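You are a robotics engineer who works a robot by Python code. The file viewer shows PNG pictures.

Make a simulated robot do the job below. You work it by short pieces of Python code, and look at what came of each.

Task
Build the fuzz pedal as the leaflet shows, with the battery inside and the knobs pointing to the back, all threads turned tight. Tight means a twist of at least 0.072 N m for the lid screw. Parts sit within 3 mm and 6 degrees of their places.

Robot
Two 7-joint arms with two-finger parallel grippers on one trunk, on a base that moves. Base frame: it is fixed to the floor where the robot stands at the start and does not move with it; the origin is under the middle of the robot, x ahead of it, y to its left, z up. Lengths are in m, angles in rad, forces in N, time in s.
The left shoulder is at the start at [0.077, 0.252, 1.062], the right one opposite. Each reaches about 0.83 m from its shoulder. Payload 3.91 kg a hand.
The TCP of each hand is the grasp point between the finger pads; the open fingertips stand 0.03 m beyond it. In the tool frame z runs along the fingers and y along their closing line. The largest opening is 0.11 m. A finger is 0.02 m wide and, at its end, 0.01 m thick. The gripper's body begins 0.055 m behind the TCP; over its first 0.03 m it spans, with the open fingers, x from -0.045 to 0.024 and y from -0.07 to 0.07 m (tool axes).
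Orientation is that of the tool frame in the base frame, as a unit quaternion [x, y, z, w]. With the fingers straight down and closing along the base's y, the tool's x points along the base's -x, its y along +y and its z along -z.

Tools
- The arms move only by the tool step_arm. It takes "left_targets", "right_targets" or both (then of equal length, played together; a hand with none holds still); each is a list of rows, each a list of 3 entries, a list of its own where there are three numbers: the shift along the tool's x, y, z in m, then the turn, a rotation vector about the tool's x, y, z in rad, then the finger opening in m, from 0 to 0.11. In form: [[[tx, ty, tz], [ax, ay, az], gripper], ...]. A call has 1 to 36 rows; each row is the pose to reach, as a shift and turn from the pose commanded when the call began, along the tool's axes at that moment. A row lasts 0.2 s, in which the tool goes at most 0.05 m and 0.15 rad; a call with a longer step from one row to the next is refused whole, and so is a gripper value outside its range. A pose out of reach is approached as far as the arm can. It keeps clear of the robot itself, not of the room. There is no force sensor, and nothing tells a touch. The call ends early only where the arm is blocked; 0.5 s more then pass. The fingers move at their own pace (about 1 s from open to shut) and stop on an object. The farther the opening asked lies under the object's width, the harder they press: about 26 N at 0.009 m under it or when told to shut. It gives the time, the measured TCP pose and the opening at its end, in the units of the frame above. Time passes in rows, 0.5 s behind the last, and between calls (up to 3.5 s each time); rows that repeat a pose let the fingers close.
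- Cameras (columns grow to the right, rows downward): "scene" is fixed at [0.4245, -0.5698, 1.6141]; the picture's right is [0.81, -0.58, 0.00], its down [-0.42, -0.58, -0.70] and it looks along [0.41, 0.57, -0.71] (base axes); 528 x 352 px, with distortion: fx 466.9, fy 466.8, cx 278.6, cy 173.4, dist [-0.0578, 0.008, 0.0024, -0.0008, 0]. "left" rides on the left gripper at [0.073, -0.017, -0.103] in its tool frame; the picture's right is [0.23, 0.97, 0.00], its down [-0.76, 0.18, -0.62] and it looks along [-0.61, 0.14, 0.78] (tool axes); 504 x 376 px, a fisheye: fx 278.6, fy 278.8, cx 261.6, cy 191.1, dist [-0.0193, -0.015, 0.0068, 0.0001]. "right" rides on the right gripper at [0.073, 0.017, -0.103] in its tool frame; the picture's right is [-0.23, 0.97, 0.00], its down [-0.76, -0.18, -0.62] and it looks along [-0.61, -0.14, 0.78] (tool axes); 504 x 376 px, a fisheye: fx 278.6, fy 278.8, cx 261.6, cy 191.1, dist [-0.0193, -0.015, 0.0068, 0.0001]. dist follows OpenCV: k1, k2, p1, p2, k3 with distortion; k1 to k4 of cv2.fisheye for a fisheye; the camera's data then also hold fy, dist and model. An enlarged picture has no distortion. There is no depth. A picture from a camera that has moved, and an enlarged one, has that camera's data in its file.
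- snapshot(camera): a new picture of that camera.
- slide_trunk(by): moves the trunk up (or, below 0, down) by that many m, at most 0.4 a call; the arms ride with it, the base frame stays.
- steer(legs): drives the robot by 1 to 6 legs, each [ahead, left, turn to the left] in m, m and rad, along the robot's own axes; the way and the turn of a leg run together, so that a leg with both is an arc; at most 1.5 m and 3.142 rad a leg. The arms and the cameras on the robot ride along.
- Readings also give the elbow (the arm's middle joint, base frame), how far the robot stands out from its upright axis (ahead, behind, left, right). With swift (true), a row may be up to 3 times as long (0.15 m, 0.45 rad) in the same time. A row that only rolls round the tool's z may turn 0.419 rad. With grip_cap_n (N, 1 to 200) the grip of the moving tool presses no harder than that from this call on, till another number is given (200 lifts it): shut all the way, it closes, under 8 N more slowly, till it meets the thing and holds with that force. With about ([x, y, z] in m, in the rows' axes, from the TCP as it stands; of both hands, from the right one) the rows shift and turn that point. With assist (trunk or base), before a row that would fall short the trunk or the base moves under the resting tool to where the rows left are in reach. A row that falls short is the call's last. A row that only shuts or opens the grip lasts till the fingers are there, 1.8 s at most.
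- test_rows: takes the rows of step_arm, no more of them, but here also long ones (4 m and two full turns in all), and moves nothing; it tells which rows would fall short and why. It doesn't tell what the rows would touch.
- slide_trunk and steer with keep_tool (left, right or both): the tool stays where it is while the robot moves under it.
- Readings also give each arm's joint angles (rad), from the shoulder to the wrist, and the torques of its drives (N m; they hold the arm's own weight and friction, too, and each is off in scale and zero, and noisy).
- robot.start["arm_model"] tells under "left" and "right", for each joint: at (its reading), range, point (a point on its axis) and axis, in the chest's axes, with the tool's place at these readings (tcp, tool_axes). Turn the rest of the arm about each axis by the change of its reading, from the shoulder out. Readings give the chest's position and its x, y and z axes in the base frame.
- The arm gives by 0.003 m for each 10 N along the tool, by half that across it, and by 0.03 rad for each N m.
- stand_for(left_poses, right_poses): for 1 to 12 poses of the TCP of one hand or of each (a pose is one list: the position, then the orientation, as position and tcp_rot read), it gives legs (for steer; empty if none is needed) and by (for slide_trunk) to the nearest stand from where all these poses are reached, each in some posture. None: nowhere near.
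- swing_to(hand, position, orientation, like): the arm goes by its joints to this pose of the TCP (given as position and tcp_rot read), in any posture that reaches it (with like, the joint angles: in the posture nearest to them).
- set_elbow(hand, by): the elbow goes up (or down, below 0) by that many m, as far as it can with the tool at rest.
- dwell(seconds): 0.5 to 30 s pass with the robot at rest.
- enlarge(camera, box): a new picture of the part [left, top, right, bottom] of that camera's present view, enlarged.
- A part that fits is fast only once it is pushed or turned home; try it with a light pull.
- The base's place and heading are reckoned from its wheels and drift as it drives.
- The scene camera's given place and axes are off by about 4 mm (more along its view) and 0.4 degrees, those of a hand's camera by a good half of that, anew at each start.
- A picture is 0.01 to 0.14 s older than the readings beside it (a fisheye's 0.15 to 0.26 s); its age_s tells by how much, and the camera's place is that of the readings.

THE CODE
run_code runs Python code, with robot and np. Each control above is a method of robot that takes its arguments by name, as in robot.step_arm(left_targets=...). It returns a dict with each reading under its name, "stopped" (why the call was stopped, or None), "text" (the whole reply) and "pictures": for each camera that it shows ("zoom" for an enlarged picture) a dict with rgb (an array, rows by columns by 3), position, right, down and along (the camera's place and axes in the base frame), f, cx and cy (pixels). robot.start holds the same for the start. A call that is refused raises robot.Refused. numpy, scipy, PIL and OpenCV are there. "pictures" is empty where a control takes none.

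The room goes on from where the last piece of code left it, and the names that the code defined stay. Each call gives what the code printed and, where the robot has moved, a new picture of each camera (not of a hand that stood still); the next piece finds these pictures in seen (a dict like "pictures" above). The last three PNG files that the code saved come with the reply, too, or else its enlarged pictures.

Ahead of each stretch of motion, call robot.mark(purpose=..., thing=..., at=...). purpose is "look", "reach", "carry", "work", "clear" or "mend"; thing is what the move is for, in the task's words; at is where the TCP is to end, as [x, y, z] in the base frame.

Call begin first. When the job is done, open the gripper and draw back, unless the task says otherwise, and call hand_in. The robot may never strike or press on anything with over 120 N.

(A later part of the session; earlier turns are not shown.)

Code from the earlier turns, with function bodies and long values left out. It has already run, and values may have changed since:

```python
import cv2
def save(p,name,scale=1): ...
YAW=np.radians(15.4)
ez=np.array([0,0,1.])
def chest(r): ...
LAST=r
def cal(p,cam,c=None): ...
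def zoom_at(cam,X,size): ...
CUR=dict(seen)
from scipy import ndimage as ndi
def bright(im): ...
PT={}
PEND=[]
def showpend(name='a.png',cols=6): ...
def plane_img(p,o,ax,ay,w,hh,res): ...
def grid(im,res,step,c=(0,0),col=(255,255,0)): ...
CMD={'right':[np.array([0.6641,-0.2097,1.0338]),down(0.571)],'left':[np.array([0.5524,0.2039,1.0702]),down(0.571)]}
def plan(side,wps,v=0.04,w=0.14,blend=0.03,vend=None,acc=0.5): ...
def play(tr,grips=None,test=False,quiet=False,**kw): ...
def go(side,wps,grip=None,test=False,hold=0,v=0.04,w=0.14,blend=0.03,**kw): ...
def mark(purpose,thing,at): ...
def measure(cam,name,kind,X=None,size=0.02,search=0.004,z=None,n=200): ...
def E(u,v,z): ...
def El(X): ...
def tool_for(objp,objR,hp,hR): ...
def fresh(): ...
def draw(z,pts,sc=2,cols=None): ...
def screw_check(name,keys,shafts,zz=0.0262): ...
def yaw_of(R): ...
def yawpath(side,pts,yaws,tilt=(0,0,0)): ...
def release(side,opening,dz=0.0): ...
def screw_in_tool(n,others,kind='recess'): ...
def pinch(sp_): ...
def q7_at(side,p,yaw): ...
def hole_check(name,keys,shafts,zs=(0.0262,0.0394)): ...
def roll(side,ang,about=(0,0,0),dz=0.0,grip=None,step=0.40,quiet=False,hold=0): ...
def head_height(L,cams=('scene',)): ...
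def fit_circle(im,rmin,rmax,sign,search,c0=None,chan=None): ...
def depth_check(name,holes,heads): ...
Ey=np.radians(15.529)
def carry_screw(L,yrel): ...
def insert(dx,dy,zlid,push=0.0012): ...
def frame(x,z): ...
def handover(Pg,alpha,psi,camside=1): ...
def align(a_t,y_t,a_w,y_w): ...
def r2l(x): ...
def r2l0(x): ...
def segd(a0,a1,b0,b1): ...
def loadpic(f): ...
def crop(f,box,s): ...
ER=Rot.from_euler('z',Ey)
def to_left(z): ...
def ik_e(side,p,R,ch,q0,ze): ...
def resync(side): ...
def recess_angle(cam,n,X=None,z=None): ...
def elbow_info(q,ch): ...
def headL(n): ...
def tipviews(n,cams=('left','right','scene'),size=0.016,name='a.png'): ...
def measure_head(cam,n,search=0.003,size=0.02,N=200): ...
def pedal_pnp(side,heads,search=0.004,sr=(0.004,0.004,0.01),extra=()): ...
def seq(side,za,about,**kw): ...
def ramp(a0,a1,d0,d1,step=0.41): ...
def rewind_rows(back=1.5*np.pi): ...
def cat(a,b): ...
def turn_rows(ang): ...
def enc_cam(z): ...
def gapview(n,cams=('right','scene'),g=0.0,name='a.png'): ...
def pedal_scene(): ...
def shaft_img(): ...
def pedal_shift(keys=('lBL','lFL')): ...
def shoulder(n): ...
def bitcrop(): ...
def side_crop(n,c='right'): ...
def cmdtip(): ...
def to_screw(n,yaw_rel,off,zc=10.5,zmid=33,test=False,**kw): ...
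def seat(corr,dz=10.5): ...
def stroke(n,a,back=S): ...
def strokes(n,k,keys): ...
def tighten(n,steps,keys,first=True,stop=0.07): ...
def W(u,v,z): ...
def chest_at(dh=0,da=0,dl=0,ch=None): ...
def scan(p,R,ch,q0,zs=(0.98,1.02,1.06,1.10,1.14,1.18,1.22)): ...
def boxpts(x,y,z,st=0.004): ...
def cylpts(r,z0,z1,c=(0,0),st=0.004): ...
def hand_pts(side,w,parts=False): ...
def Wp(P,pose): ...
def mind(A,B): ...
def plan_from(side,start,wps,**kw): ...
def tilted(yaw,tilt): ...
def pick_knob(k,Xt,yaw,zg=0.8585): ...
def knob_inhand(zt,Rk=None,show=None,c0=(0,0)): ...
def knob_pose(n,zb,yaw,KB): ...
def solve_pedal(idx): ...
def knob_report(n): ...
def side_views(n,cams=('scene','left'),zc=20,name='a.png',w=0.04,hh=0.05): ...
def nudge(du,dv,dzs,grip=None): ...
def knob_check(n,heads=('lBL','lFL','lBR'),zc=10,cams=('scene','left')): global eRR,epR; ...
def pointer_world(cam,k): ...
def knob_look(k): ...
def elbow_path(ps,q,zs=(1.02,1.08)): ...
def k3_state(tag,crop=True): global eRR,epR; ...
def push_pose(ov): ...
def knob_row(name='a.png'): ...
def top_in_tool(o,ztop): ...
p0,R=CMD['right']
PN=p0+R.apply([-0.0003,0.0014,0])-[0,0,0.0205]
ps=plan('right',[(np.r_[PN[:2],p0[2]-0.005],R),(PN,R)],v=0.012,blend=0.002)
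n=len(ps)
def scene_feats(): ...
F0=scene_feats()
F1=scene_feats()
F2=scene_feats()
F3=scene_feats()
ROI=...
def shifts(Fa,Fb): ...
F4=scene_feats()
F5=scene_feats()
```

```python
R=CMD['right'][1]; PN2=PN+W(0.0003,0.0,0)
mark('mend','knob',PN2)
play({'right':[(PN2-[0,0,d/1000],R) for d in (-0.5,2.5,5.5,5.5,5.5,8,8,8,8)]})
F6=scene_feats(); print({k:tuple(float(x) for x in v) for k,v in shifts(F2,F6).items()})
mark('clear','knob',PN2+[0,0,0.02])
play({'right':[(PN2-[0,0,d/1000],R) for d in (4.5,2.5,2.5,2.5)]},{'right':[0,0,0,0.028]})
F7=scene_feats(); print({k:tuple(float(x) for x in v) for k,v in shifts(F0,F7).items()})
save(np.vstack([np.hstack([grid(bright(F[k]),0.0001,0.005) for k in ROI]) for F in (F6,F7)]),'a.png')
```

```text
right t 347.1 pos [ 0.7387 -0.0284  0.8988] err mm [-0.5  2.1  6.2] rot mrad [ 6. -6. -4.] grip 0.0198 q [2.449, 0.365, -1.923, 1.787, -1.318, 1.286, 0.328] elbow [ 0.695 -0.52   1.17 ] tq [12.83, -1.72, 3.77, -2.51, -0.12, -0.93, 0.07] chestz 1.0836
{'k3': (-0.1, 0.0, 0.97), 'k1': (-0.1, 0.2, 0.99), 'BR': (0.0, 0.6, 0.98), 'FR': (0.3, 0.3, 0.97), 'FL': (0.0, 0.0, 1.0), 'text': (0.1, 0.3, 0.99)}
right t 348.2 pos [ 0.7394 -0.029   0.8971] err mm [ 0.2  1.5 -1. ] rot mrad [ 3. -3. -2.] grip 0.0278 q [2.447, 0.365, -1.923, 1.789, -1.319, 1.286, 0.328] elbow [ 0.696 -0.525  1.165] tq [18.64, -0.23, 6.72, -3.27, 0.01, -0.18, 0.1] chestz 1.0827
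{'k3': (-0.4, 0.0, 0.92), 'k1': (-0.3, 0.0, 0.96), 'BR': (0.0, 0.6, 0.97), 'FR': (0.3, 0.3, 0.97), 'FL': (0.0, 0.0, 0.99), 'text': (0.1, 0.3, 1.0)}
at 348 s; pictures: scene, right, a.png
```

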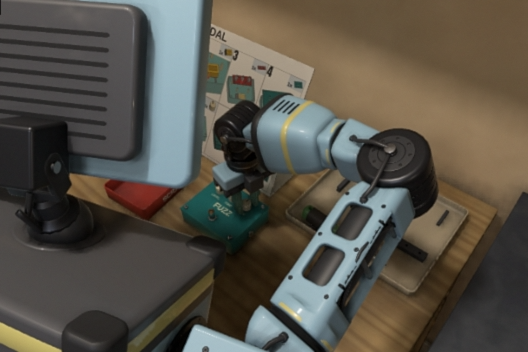

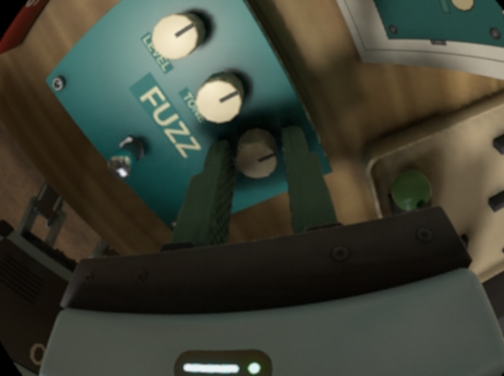

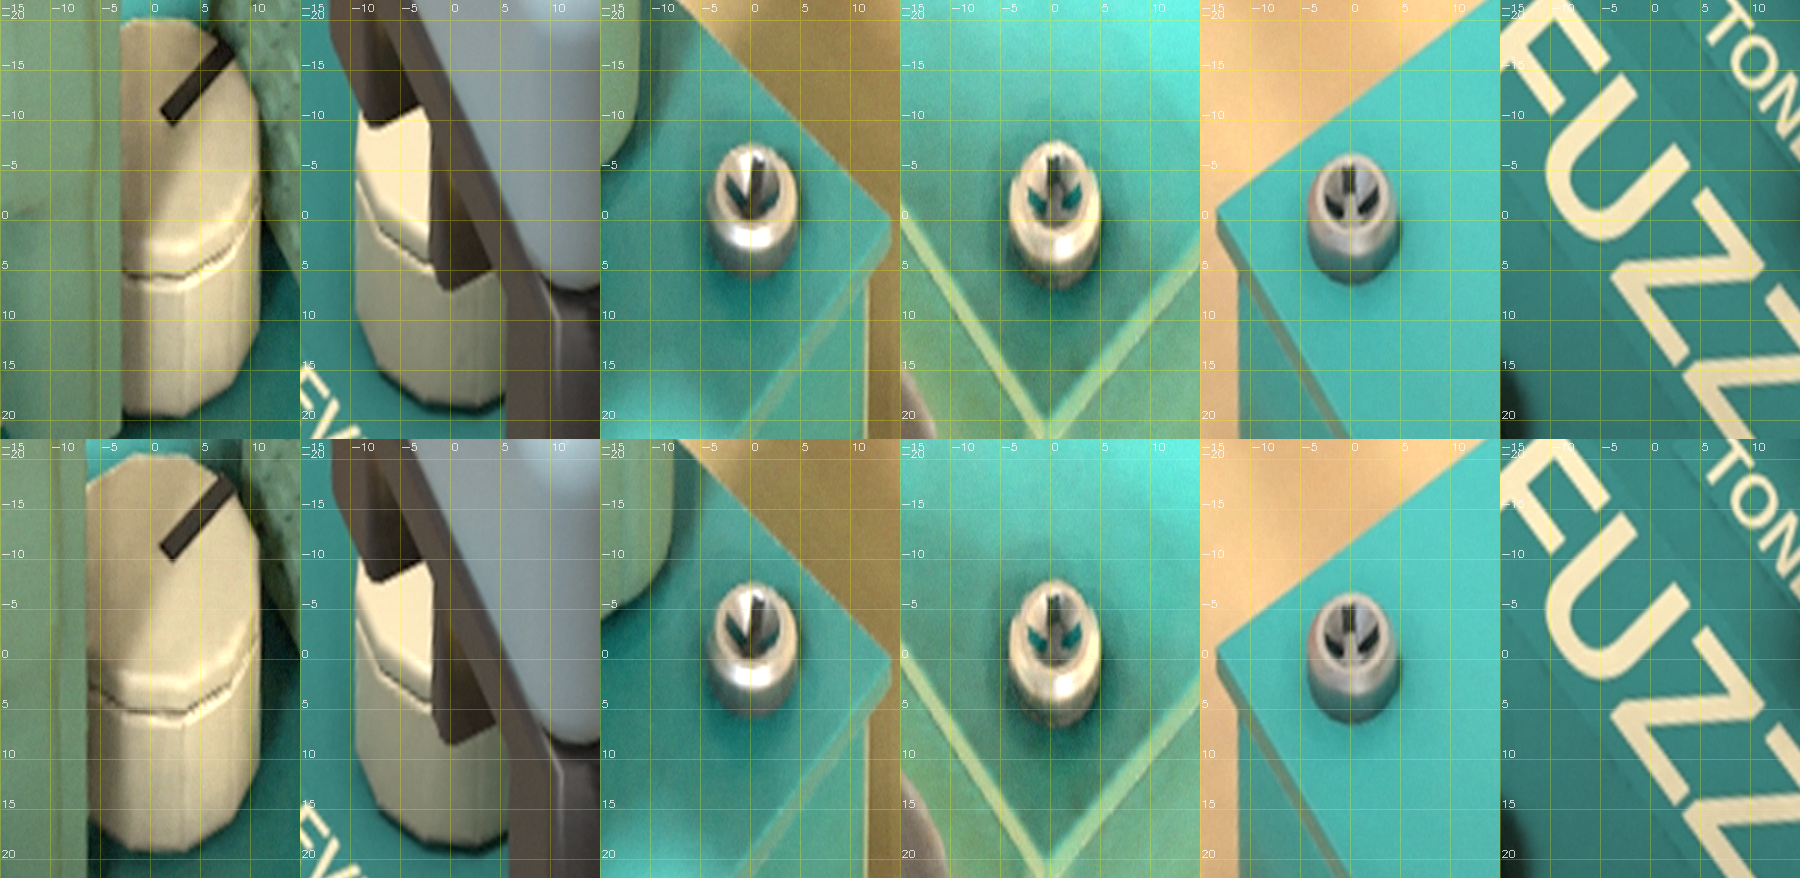

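```python
p0,R=CMD['right']; mark('work','knob',p0+[0,0,0.006])
play({'right':[(p0,R)]},{'right':[0.0]},grip_cap_n=1)
F8=scene_feats(); print({k:tuple(float(x) for x in v) for k,v in shifts(F7,F8).items()})
play({'right':[(p0+[0,0,d/1000],R) for d in (1,2.3,3.6,5,5,5)]})
F9=scene_feats(); print({k:tuple(float(x) for x in v) for k,v in shifts(F7,F9).items()})
save(np.vstack([np.hstack([grid(bright(F[k]),0.0001,0.005) for k in ROI]) for F in (F8,F9)]),'a.png')
```

```text
right t 349.7 pos [ 0.7384 -0.0303  0.8983] err mm [-0.8  0.2  0.2] rot mrad [ 1. -4. -2.] grip 0.0206 q [2.449, 0.365, -1.923, 1.791, -1.318, 1.286, 0.33] elbow [ 0.696 -0.525  1.165] tq [19.05, -0.04, 6.45, -3.37, -0.03, -0.32, 0.05] chestz 1.0828
{'k3': (0.0, 0.2, 0.92), 'k1': (0.0, 0.0, 1.0), 'BR': (0.0, 0.0, 0.99), 'FR': (0.0, 0.0, 0.99), 'FL': (0.0, 0.0, 1.0), 'text': (0.0, 0.0, 1.0)}
right t 351.0 pos [ 0.7393 -0.0285  0.9014] err mm [ 0.1  2.  -1.7] rot mrad [ 1. -1. -2.] grip 0.0207 q [2.452, 0.365, -1.916, 1.785, -1.309, 1.295, 0.323] elbow [ 0.691 -0.523  1.167] tq [19.95, 1.3, 7.38, -3.81, -0.06, -0.11, 0.07] chestz 1.0828
{'k3': (0.1, 1.5, 0.93), 'k1': (-0.1, 0.5, 0.98), 'BR': (0.1, 0.7, 0.98), 'FR': (0.4, 0.4, 0.97), 'FL': (0.0, 0.0, 0.99), 'text': (0.1, 0.3, 0.99)}
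at 351 s; pictures: scene, right, a.png
```

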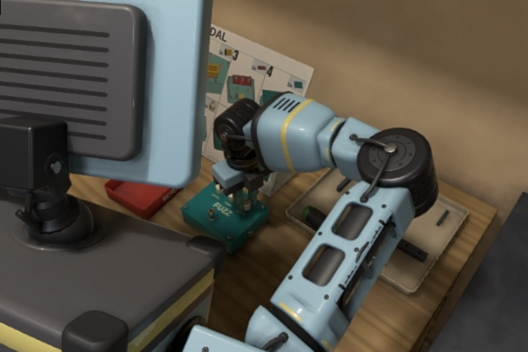

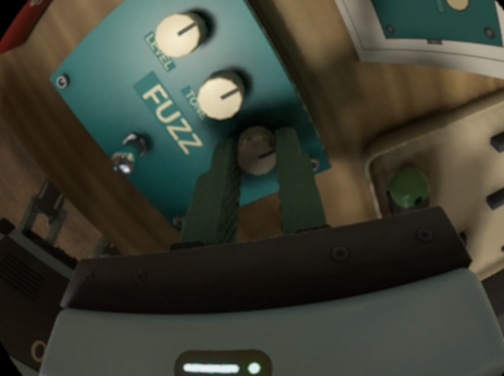

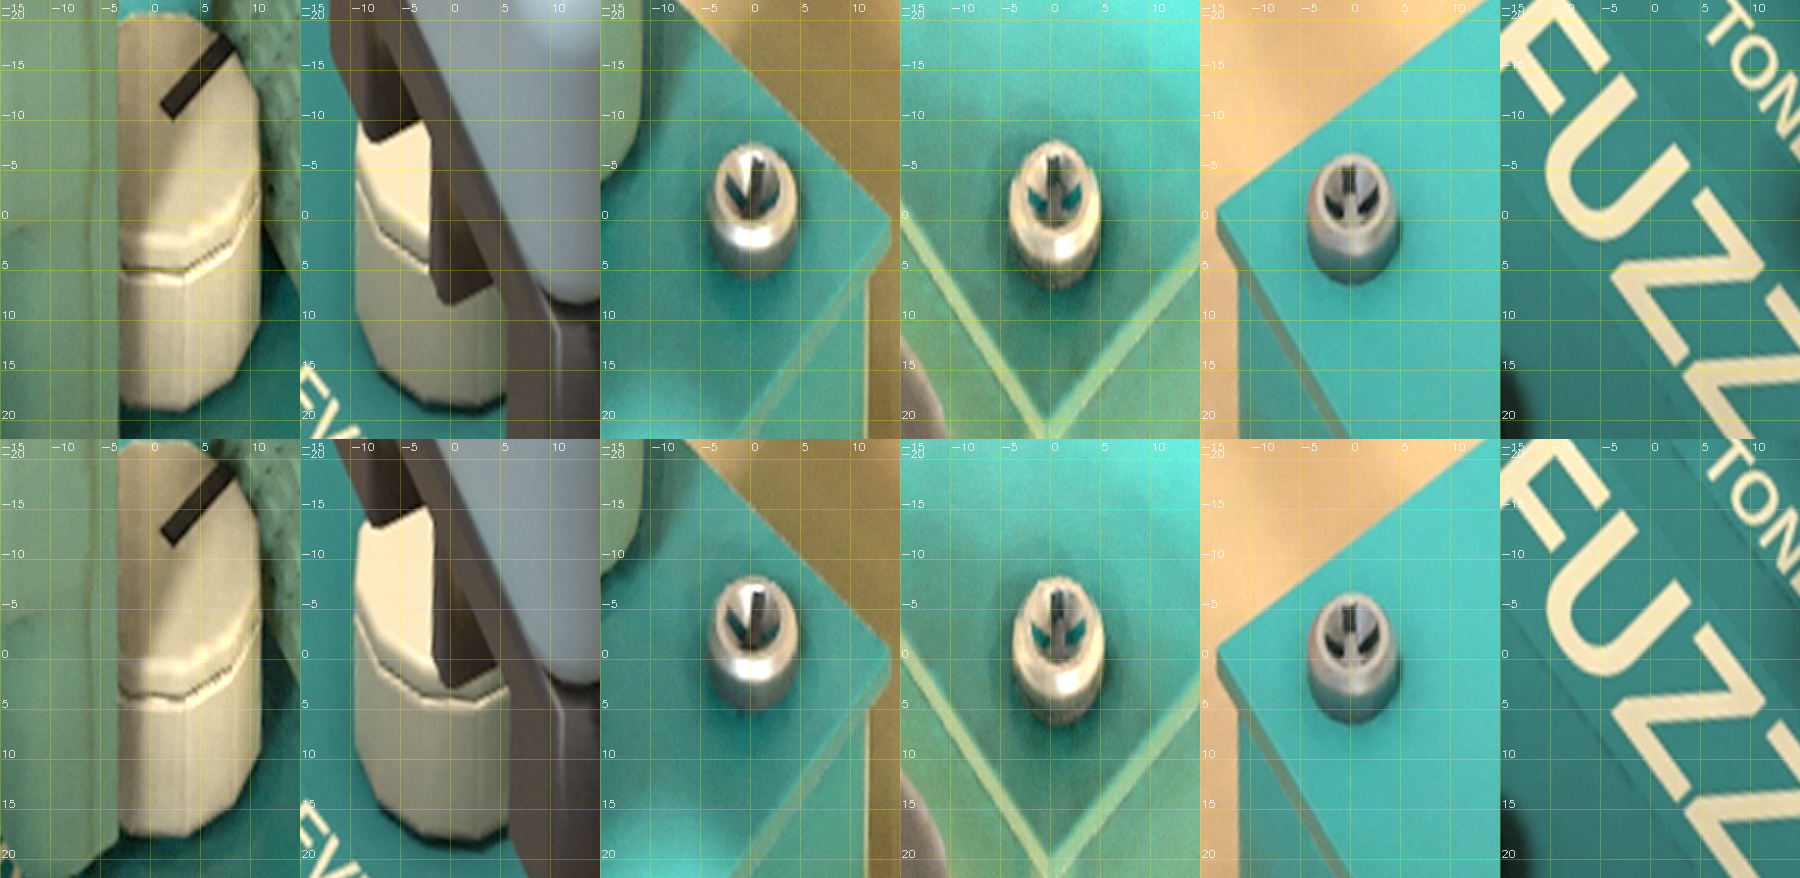

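```python
def feats(v,vo):
    fresh(); out={}
    for nm,X,s in [('k3',E(27,v,14),0.05),('k1',E(27,vo,14),0.05),('BR',E(50,-62.5,5),0.03),('FR',E(-50,-62.5,5),0.03),('FL',E(-50,62.5,5),0.03),('text',E(-5,0,3),0.05)]:
        z=zoom_at('scene',X,s); q=cal(z,'scene'); d=X-q['position']; d[2]=0; d/=np.linalg.norm(d); out[nm]=plane_img(q,X,np.cross(d,ez),-ez,0.03,0.044,0.0001)
    return out
def pinch_try(tgt,v,vo):
    p0,R=CMD['right']; zh=PN[2]+0.019; mark('reach','knob',tgt)
    ps=[(p0,R)]+plan('right',[(np.r_[p0[:2],zh+0.002],R),(np.r_[tgt[:2],zh+0.002],R),(tgt,R)],v=0.018,blend=0.004)
    play({'right':ps+[ps[-1]]*2},{'right':[0.028]*(len(ps)+1)+[0.0]})
    A=feats(v,vo); mark('work','knob',tgt+[0,0,0.005])
    play({'right':[(tgt+[0,0,d/1000],R) for d in (1,2.3,3.6,5,5,5)]})
    B=feats(v,vo); print({k:tuple(float(x) for x in v_) for k,v_ in shifts(A,B).items()})
    save(np.vstack([np.hstack([grid(bright(F[k]),0.0001,0.005) for k in ROI]) for F in (A,B)]),'a.png')
T2=PN2+ER.apply([-0.0005,0.036,-0.001])
pinch_try(T2,0,-36)
```

```text
right t 354.4 pos [0.7287 0.0042 0.8993] err mm [-0.4  0.2 -0.3] rot mrad [ 0. -3. -4.] grip 0.0205 q [2.417, 0.262, -1.906, 1.676, -1.3, 1.299, 0.321] elbow [ 0.69  -0.487  1.165] tq [19.52, 0.58, 6.53, -3.38, 0.08, -0.1, 0.07] chestz 1.088
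right t 355.7 pos [0.7298 0.0043 0.9046] err mm [ 0.7  0.3 -0. ] rot mrad [ 0. -3. -4.] grip 0.0205 q [2.424, 0.264, -1.899, 1.676, -1.293, 1.306, 0.319] elbow [ 0.692 -0.49   1.167] tq [19.36, 1.38, 6.6, -3.73, 0.04, -0.17, 0.1] chestz 1.088
{'k3': (-0.1, 4.9, 0.9), 'k1': (0.0, 0.0, 1.0), 'BR': (0.0, 0.0, 1.0), 'FR': (0.0, 0.0, 1.0), 'FL': (0.0, 0.0, 1.0), 'text': (0.0, 0.0, 1.0)}
at 356 s; pictures: scene, right, a.png
```

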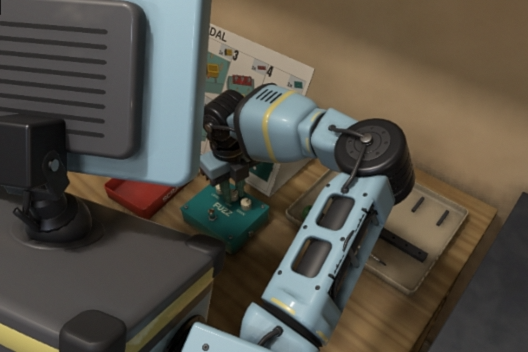

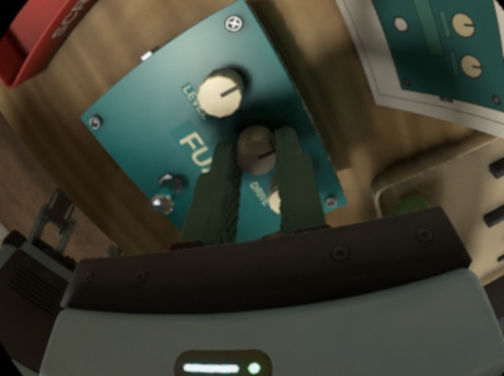

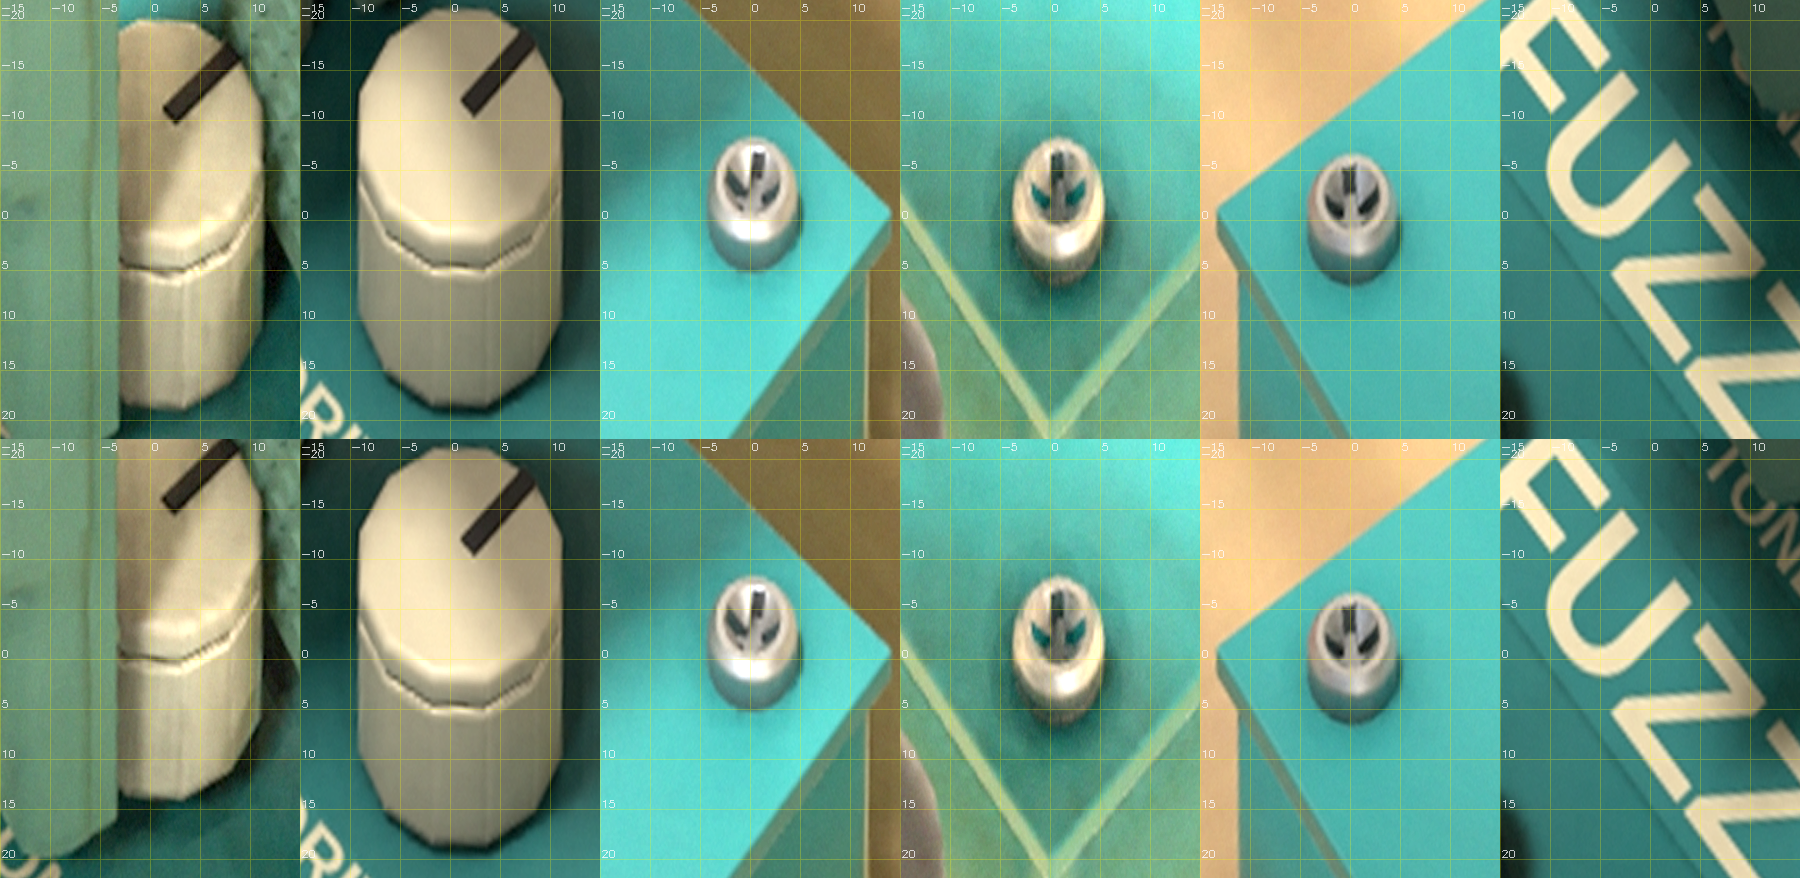

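```python
def press_try(tgt,v,vo,ov=8.0,nh=5):
    R=CMD['right'][1]; mark('mend','knob',tgt)
    play({'right':[(tgt-[0,0,d/1000],R) for d in [-2.5,0,ov*0.4,ov*0.75]+[ov]*nh]},{'right':0.0},grip_cap_n=200)
    P=feats(v,vo)
    play({'right':[(tgt-[0,0,d/1000],R) for d in (ov*0.55,2,2,2)]})
    mark('work','knob',tgt+[0,0,0.005])
    play({'right':[(tgt-[0,0,0.002],R)]*3},grip_cap_n=1)
    A=feats(v,vo); print('eased vs pressed',{k:tuple(float(x) for x in v_) for k,v_ in shifts(P,A).items()})
    play({'right':[(tgt+[0,0,d/1000],R) for d in (-0.7,0.6,1.9,3.2,4,4,4)]})
    B=feats(v,vo); print('pulled vs eased',{k:tuple(float(x) for x in v_) for k,v_ in shifts(A,B).items()})
    save(np.vstack([np.hstack([grid(bright(F[k]),0.0001,0.005) for k in ROI]) for F in (P,A,B)]),'a.png')
press_try(T2,0,-36)
```

```text
right t 357.6 pos [0.7294 0.0054 0.9   ] err mm [0.3 1.4 8.4] rot mrad [ 1. -4. -5.] grip 0.0195 q [2.414, 0.26, -1.902, 1.672, -1.306, 1.299, 0.323] elbow [ 0.692 -0.489  1.165] tq [12.18, -1.28, 3.09, -1.86, -0.08, -0.96, 0.07] chestz 1.0877
right t 358.5 pos [0.7295 0.0053 0.9001] err mm [0.4 1.3 2.5] rot mrad [ 1. -1. -4.] grip 0.0195 q [2.414, 0.262, -1.901, 1.674, -1.304, 1.3, 0.323] elbow [ 0.692 -0.489  1.165] tq [16.82, 0.24, 5.83, -3.39, 0.02, -0.32, 0.09] chestz 1.0876
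right t 359.3 pos [0.7294 0.0053 0.8996] err mm [0.3 1.3 2. ] rot mrad [ 3. -3. -4.] grip 0.0206 q [2.414, 0.262, -1.902, 1.677, -1.307, 1.299, 0.325] elbow [ 0.692 -0.489  1.165] tq [16.87, 0.76, 6.09, -2.68, -0.02, -0.46, 0.19] chestz 1.0869
eased vs pressed {'k3': (0.2, 0.3, 0.93), 'k1': (0.0, 0.0, 1.0), 'BR': (0.0, 0.0, 1.0), 'FR': (0.0, 0.0, 0.99), 'FL': (0.0, 0.0, 1.0), 'text': (0.0, 0.0, 1.0)}
right t 360.9 pos [0.7302 0.0054 0.902 ] err mm [ 1.1  1.4 -1.6] rot mrad [ 1. -1. -4.] grip 0.0206 q [2.417, 0.262, -1.897, 1.674, -1.3, 1.306, 0.321] elbow [ 0.694 -0.492  1.165] tq [20.57, 0.4, 7.62, -4.1, 0.01, -0.01, 0.0] chestz 1.0869
pulled vs eased {'k3': (0.1, 0.9, 0.93), 'k1': (0.2, 0.7, 0.95), 'BR': (0.1, 0.5, 0.99), 'FR': (0.2, 0.3, 0.97), 'FL': (0.1, 0.1, 0.99), 'text': (0.1, 0.3, 1.0)}
at 361 s; pictures: scene, a.png
```

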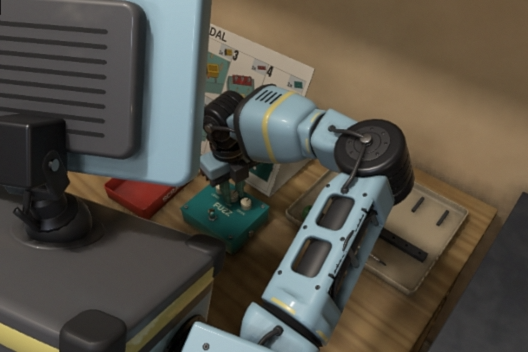

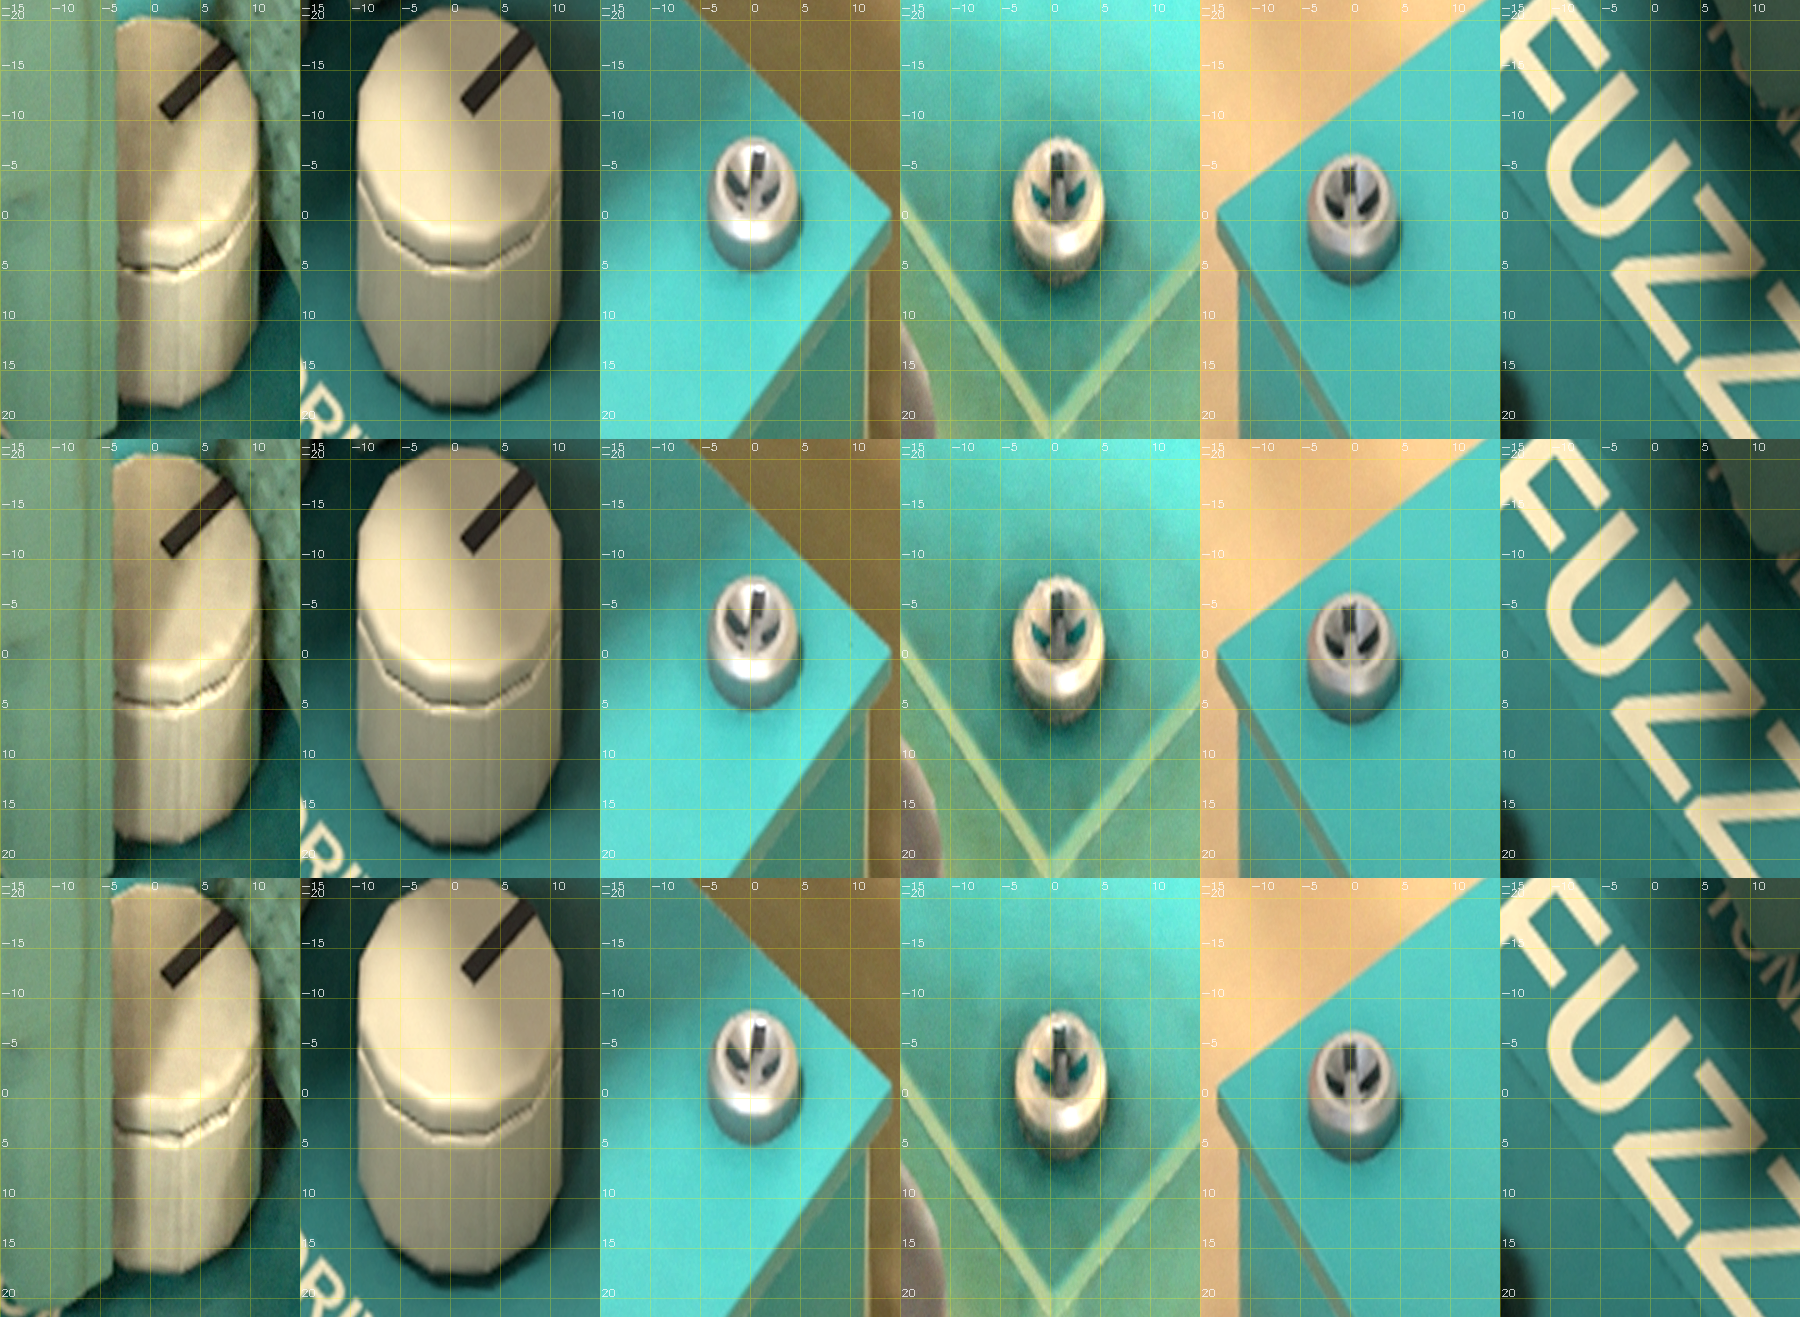

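```python
T1=T2+ER.apply([-0.0002,0.036,0]); R=CMD['right'][1]
dmin=min(mind(Wp(hand_pts('right',0.028),(T1+[0,0,dz],R)),Wp(hand_pts('left',0.056),CMD['left'])) for dz in (0,0.025)); print(dmin); assert dmin>0.015
pinch_try(T1,36,-36)
```

```text
0.05033332998592102
right t 364.4 pos [0.7195 0.0402 0.8993] err mm [ 0.3  1.6 -0.3] rot mrad [ 0. -3. -4.] grip 0.0204 q [2.395, 0.152, -1.89, 1.546, -1.283, 1.312, 0.305] elbow [ 0.687 -0.45   1.159] tq [19.58, 1.17, 6.97, -3.42, 0.07, -0.15, 0.11] chestz 1.0878
right t 366.0 pos [0.7206 0.0401 0.9044] err mm [ 1.4  1.5 -0.2] rot mrad [-3. -3. -1.] grip 0.0207 q [2.4, 0.157, -1.885, 1.546, -1.278, 1.321, 0.302] elbow [ 0.69  -0.456  1.162] tq [21.25, 0.79, 7.47, -4.15, 0.06, -0.16, 0.08] chestz 1.0878
{'k3': (1.1, -0.2, 0.93), 'k1': (0.4, -0.9, 0.82), 'BR': (0.3, -0.3, 0.99), 'FR': (0.0, 0.0, 0.99), 'FL': (0.4, 0.3, 0.99), 'text': (0.3, 0.0, 0.99)}
at 366 s; pictures: scene, right, a.png
```

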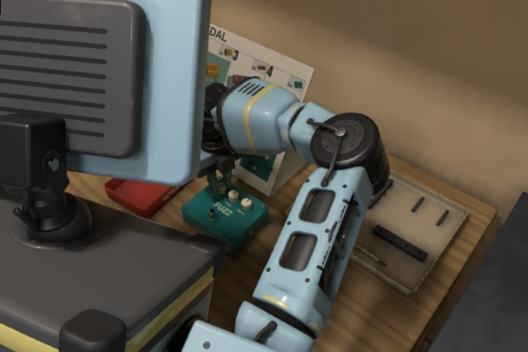

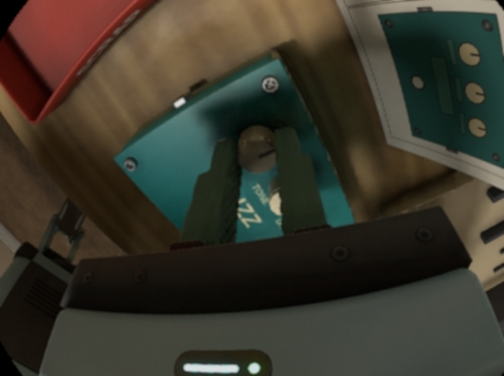

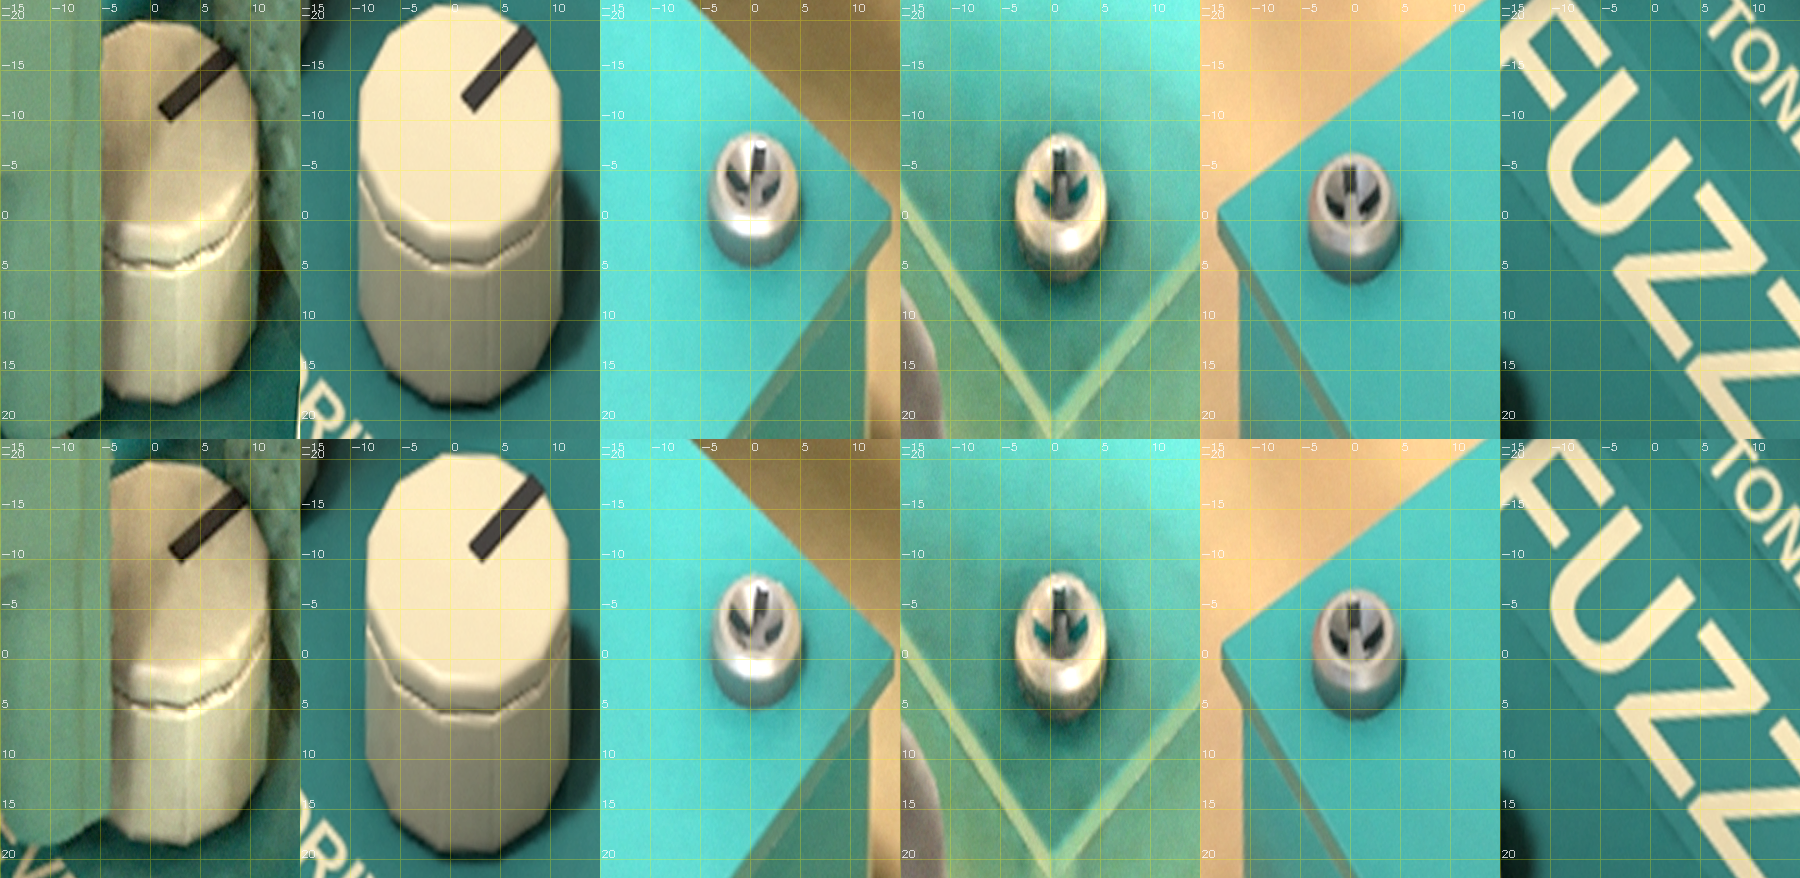

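```python
p0,R=CMD['right']; ZC=PN[2]+0.0131; zh=ZC+0.006
at=lambda T,z:(np.r_[T[:2],z],R)
mark('work','knobs',at(T1,ZC)[0])
ps=[(p0,R),at(T1,p0[2]+0.006),at(T1,zh),at(T1,zh+0.001),at(T1,zh+0.001),at(T1,zh)]; g=[0.028,0.028,0.028,0.028,0.004,0.004]
Ts=[T1,T2+W(0.0004,0,0),PN2+W(0.0008,0,0)]
for i,T in enumerate(Ts):
    ps+=[at(T,ZC+d/1000) for d in (1,-4,-8,-8,-8,-8,-3,3)]
    if i<2: ps+=[at(0.8*T+0.2*Ts[i+1],zh+0.002),at(0.25*T+0.75*Ts[i+1],zh+0.003),at(Ts[i+1],zh+0.001),at(Ts[i+1],zh-0.001)]
g+=[0.004]*(len(ps)-len(g))
# first push alone, to see the fingertips land on the knob
k=6+6; play({'right':ps[:k]},{'right':g[:k]},grip_cap_n=200)
fresh(); z=zoom_at('scene',E(27,15,20),0.1); save(z,'a.png',1.5)
```

```text
right t 369.2 pos [0.7194 0.0385 0.9132] err mm [ 0.2 -0.1  7.5] rot mrad [ 1. -7. -5.] grip 0.0033 q [2.41, 0.159, -1.871, 1.548, -1.272, 1.337, 0.304] elbow [ 0.687 -0.457  1.165] tq [13.09, -1.34, 3.6, -1.6, 0.2, -0.99, 0.12] chestz 1.0873
at 369 s; pictures: scene, right, a.png
```

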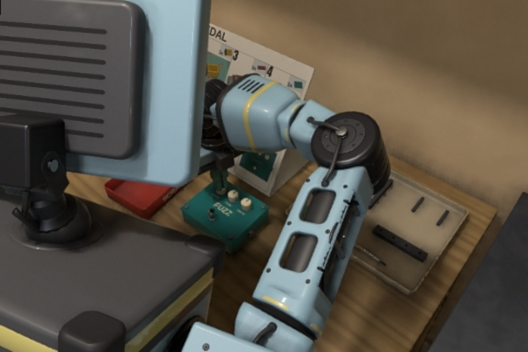

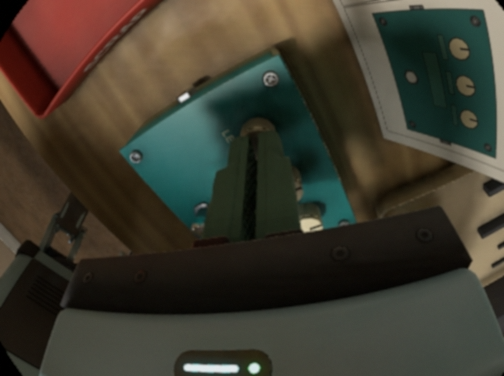

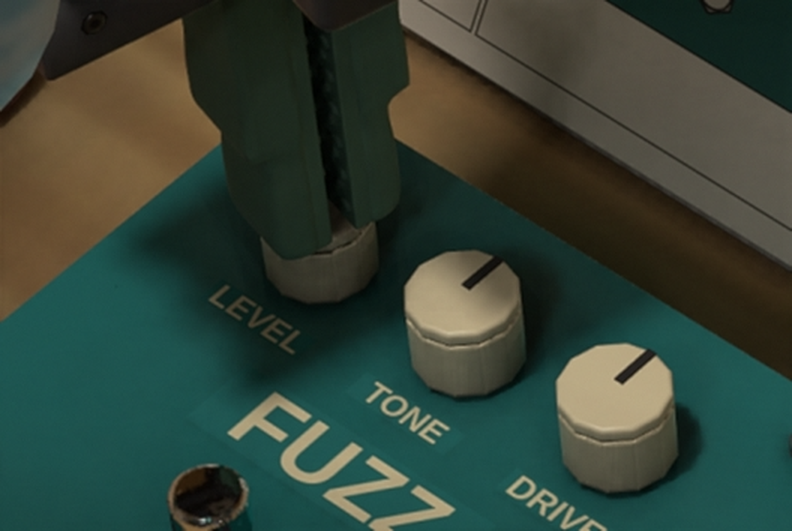

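```python
play({'right':ps[k:]},{'right':g[k:]})
p0,R=CMD['right']; wps=[(p0+[0,0,0.03],R),(W(0.76,-0.35,1.0),R)]
mark('clear','knobs',wps[-1][0]); go('right',wps,grip=0.06,hold=2,v=0.04,blend=0.02)
print(elbow_info(LAST['right_joint angles'],chest(LAST)))
fresh(); PEND.clear(); M={}
for n in ['lFL','lBL','lBR','lFR']:
    o=measure_head('scene',n,0.004); M[n]=El(o['X']); print(n,M[n].round(2))
py=np.arctan2(*((M['lBL']-M['lFL']+M['lBR']-M['lFR'])[1::-1])); print('pedal yaw change',np.degrees(py))
for nm,v in [('k1',36),('k2',0),('k3',-36)]:
    PT[nm]=E(28,v,21.2); o=measure('scene',nm,'knob',size=0.036,search=0.004); PT[nm]=o['X']; a,im=pointer_world('scene',nm); print(nm,El(o['X']).round(2),'pointer rel pedal deg',np.degrees(a+YAW-Ey-py).round(1))
showpend('c.png',7)
z=zoom_at('scene',E(0,0,10),0.19); save(z,'b.png',2)
save(np.hstack([robot.start['pictures']['scene']['rgb'],CUR['scene']['rgb']]),'a.png',1.8)
```

```text
right t 374.8 pos [ 0.7384 -0.0289  0.9171] err mm [-1.5  1.4  0.4] rot mrad [ 0. -3. -4.] grip 0.0033 q [2.475, 0.37, -1.894, 1.784, -1.286, 1.325, 0.318] elbow [ 0.69  -0.529  1.173] tq [18.57, 0.01, 6.76, -3.98, 0.13, -0.17, 0.12] chestz 1.0828
right t 376.6 pos [ 0.825  -0.1365  0.9984] err mm [-0.7 -0.9 -1.6] rot mrad [ 0. -3. -4.] grip 0.0601 q [2.618, 0.717, -1.868, 1.824, -1.208, 1.522, 0.033] elbow [ 0.661 -0.644  1.194] tq [17.26, -2.27, 6.69, -3.94, 0.0, -0.16, 0.14] chestz 1.0845
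elbow [ 0.662 -0.643  1.195] lowest 1.113 pole 0.256
lFL [-49.28  62.45   7.45]
lBL [50.78 63.1   7.45]
lBR [ 51.45 -61.88   7.45]
lFR [-48.63 -62.53   7.45]
pedal yaw change 0.37209775729764644
k1 [29.12 36.76 21.2 ] pointer rel pedal deg -0.6
k2 [29.26  0.76 21.2 ] pointer rel pedal deg -1.5
k3 [ 29.44 -35.2   21.2 ] pointer rel pedal deg -1.2
at 377 s; pictures: scene, right, c.png, b.png, a.png
```

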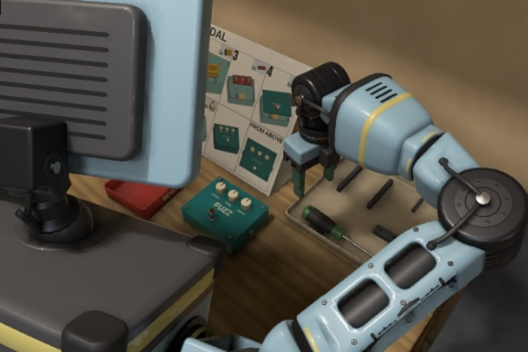

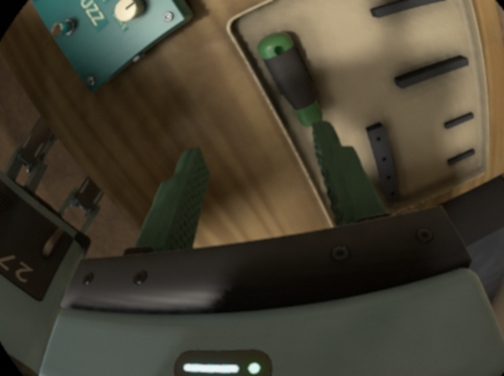

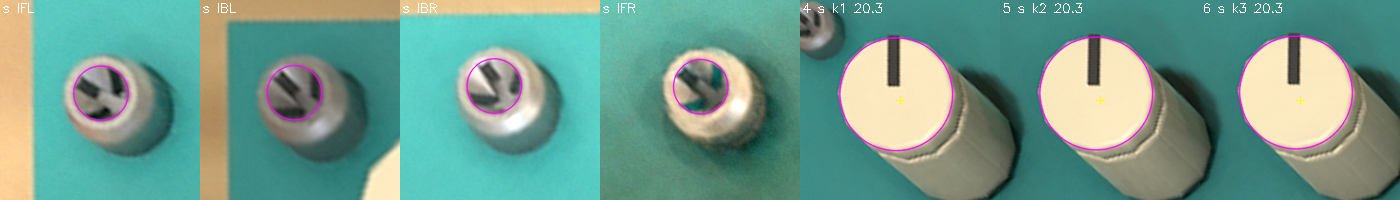

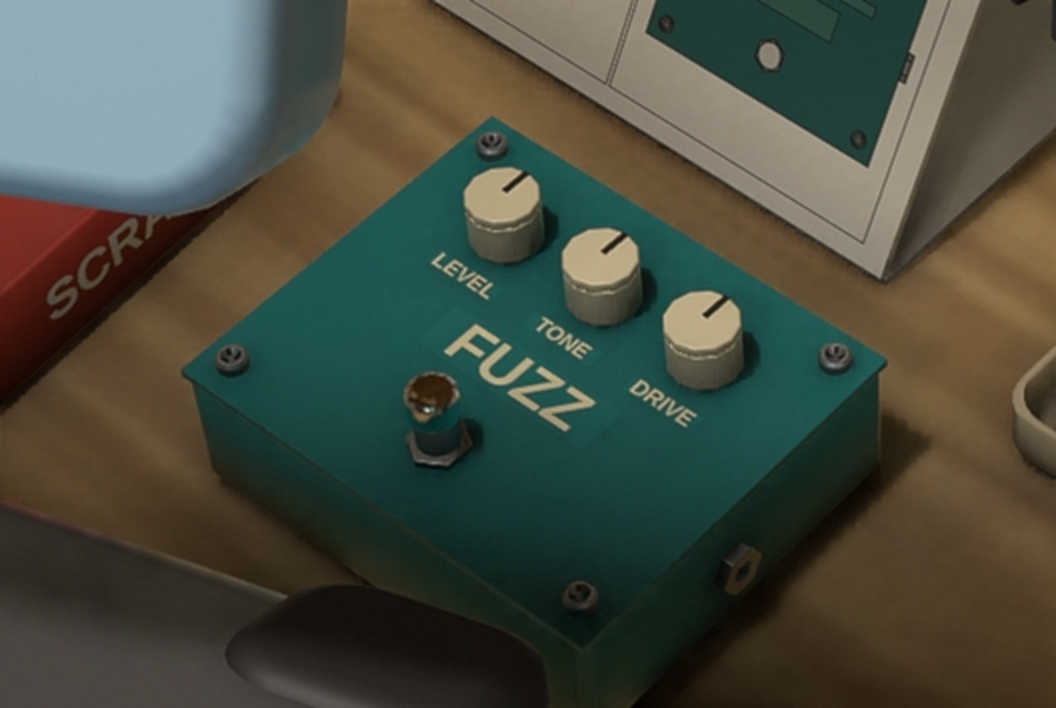

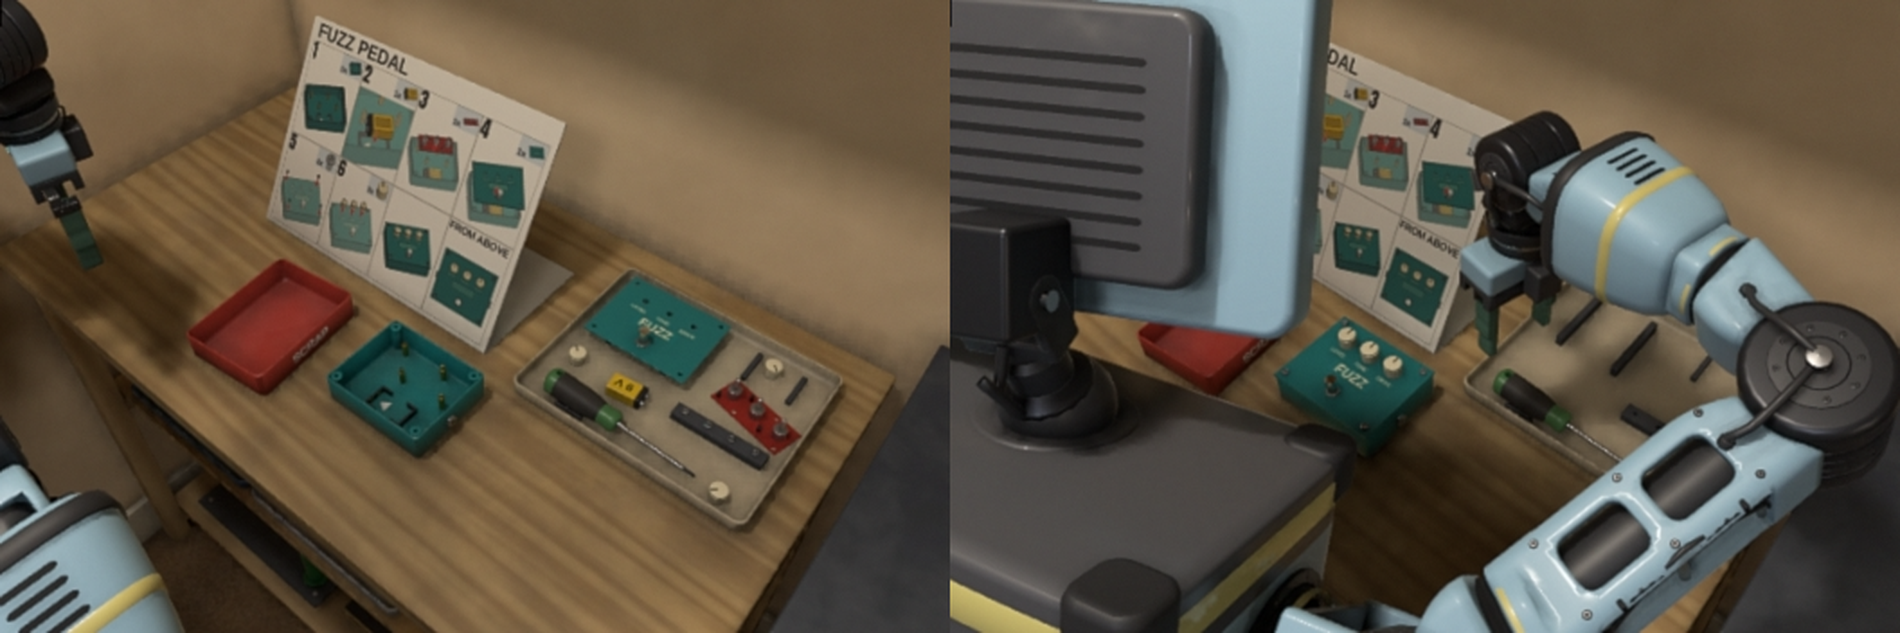

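Request:
hand_in()

```text
Handed in.
```

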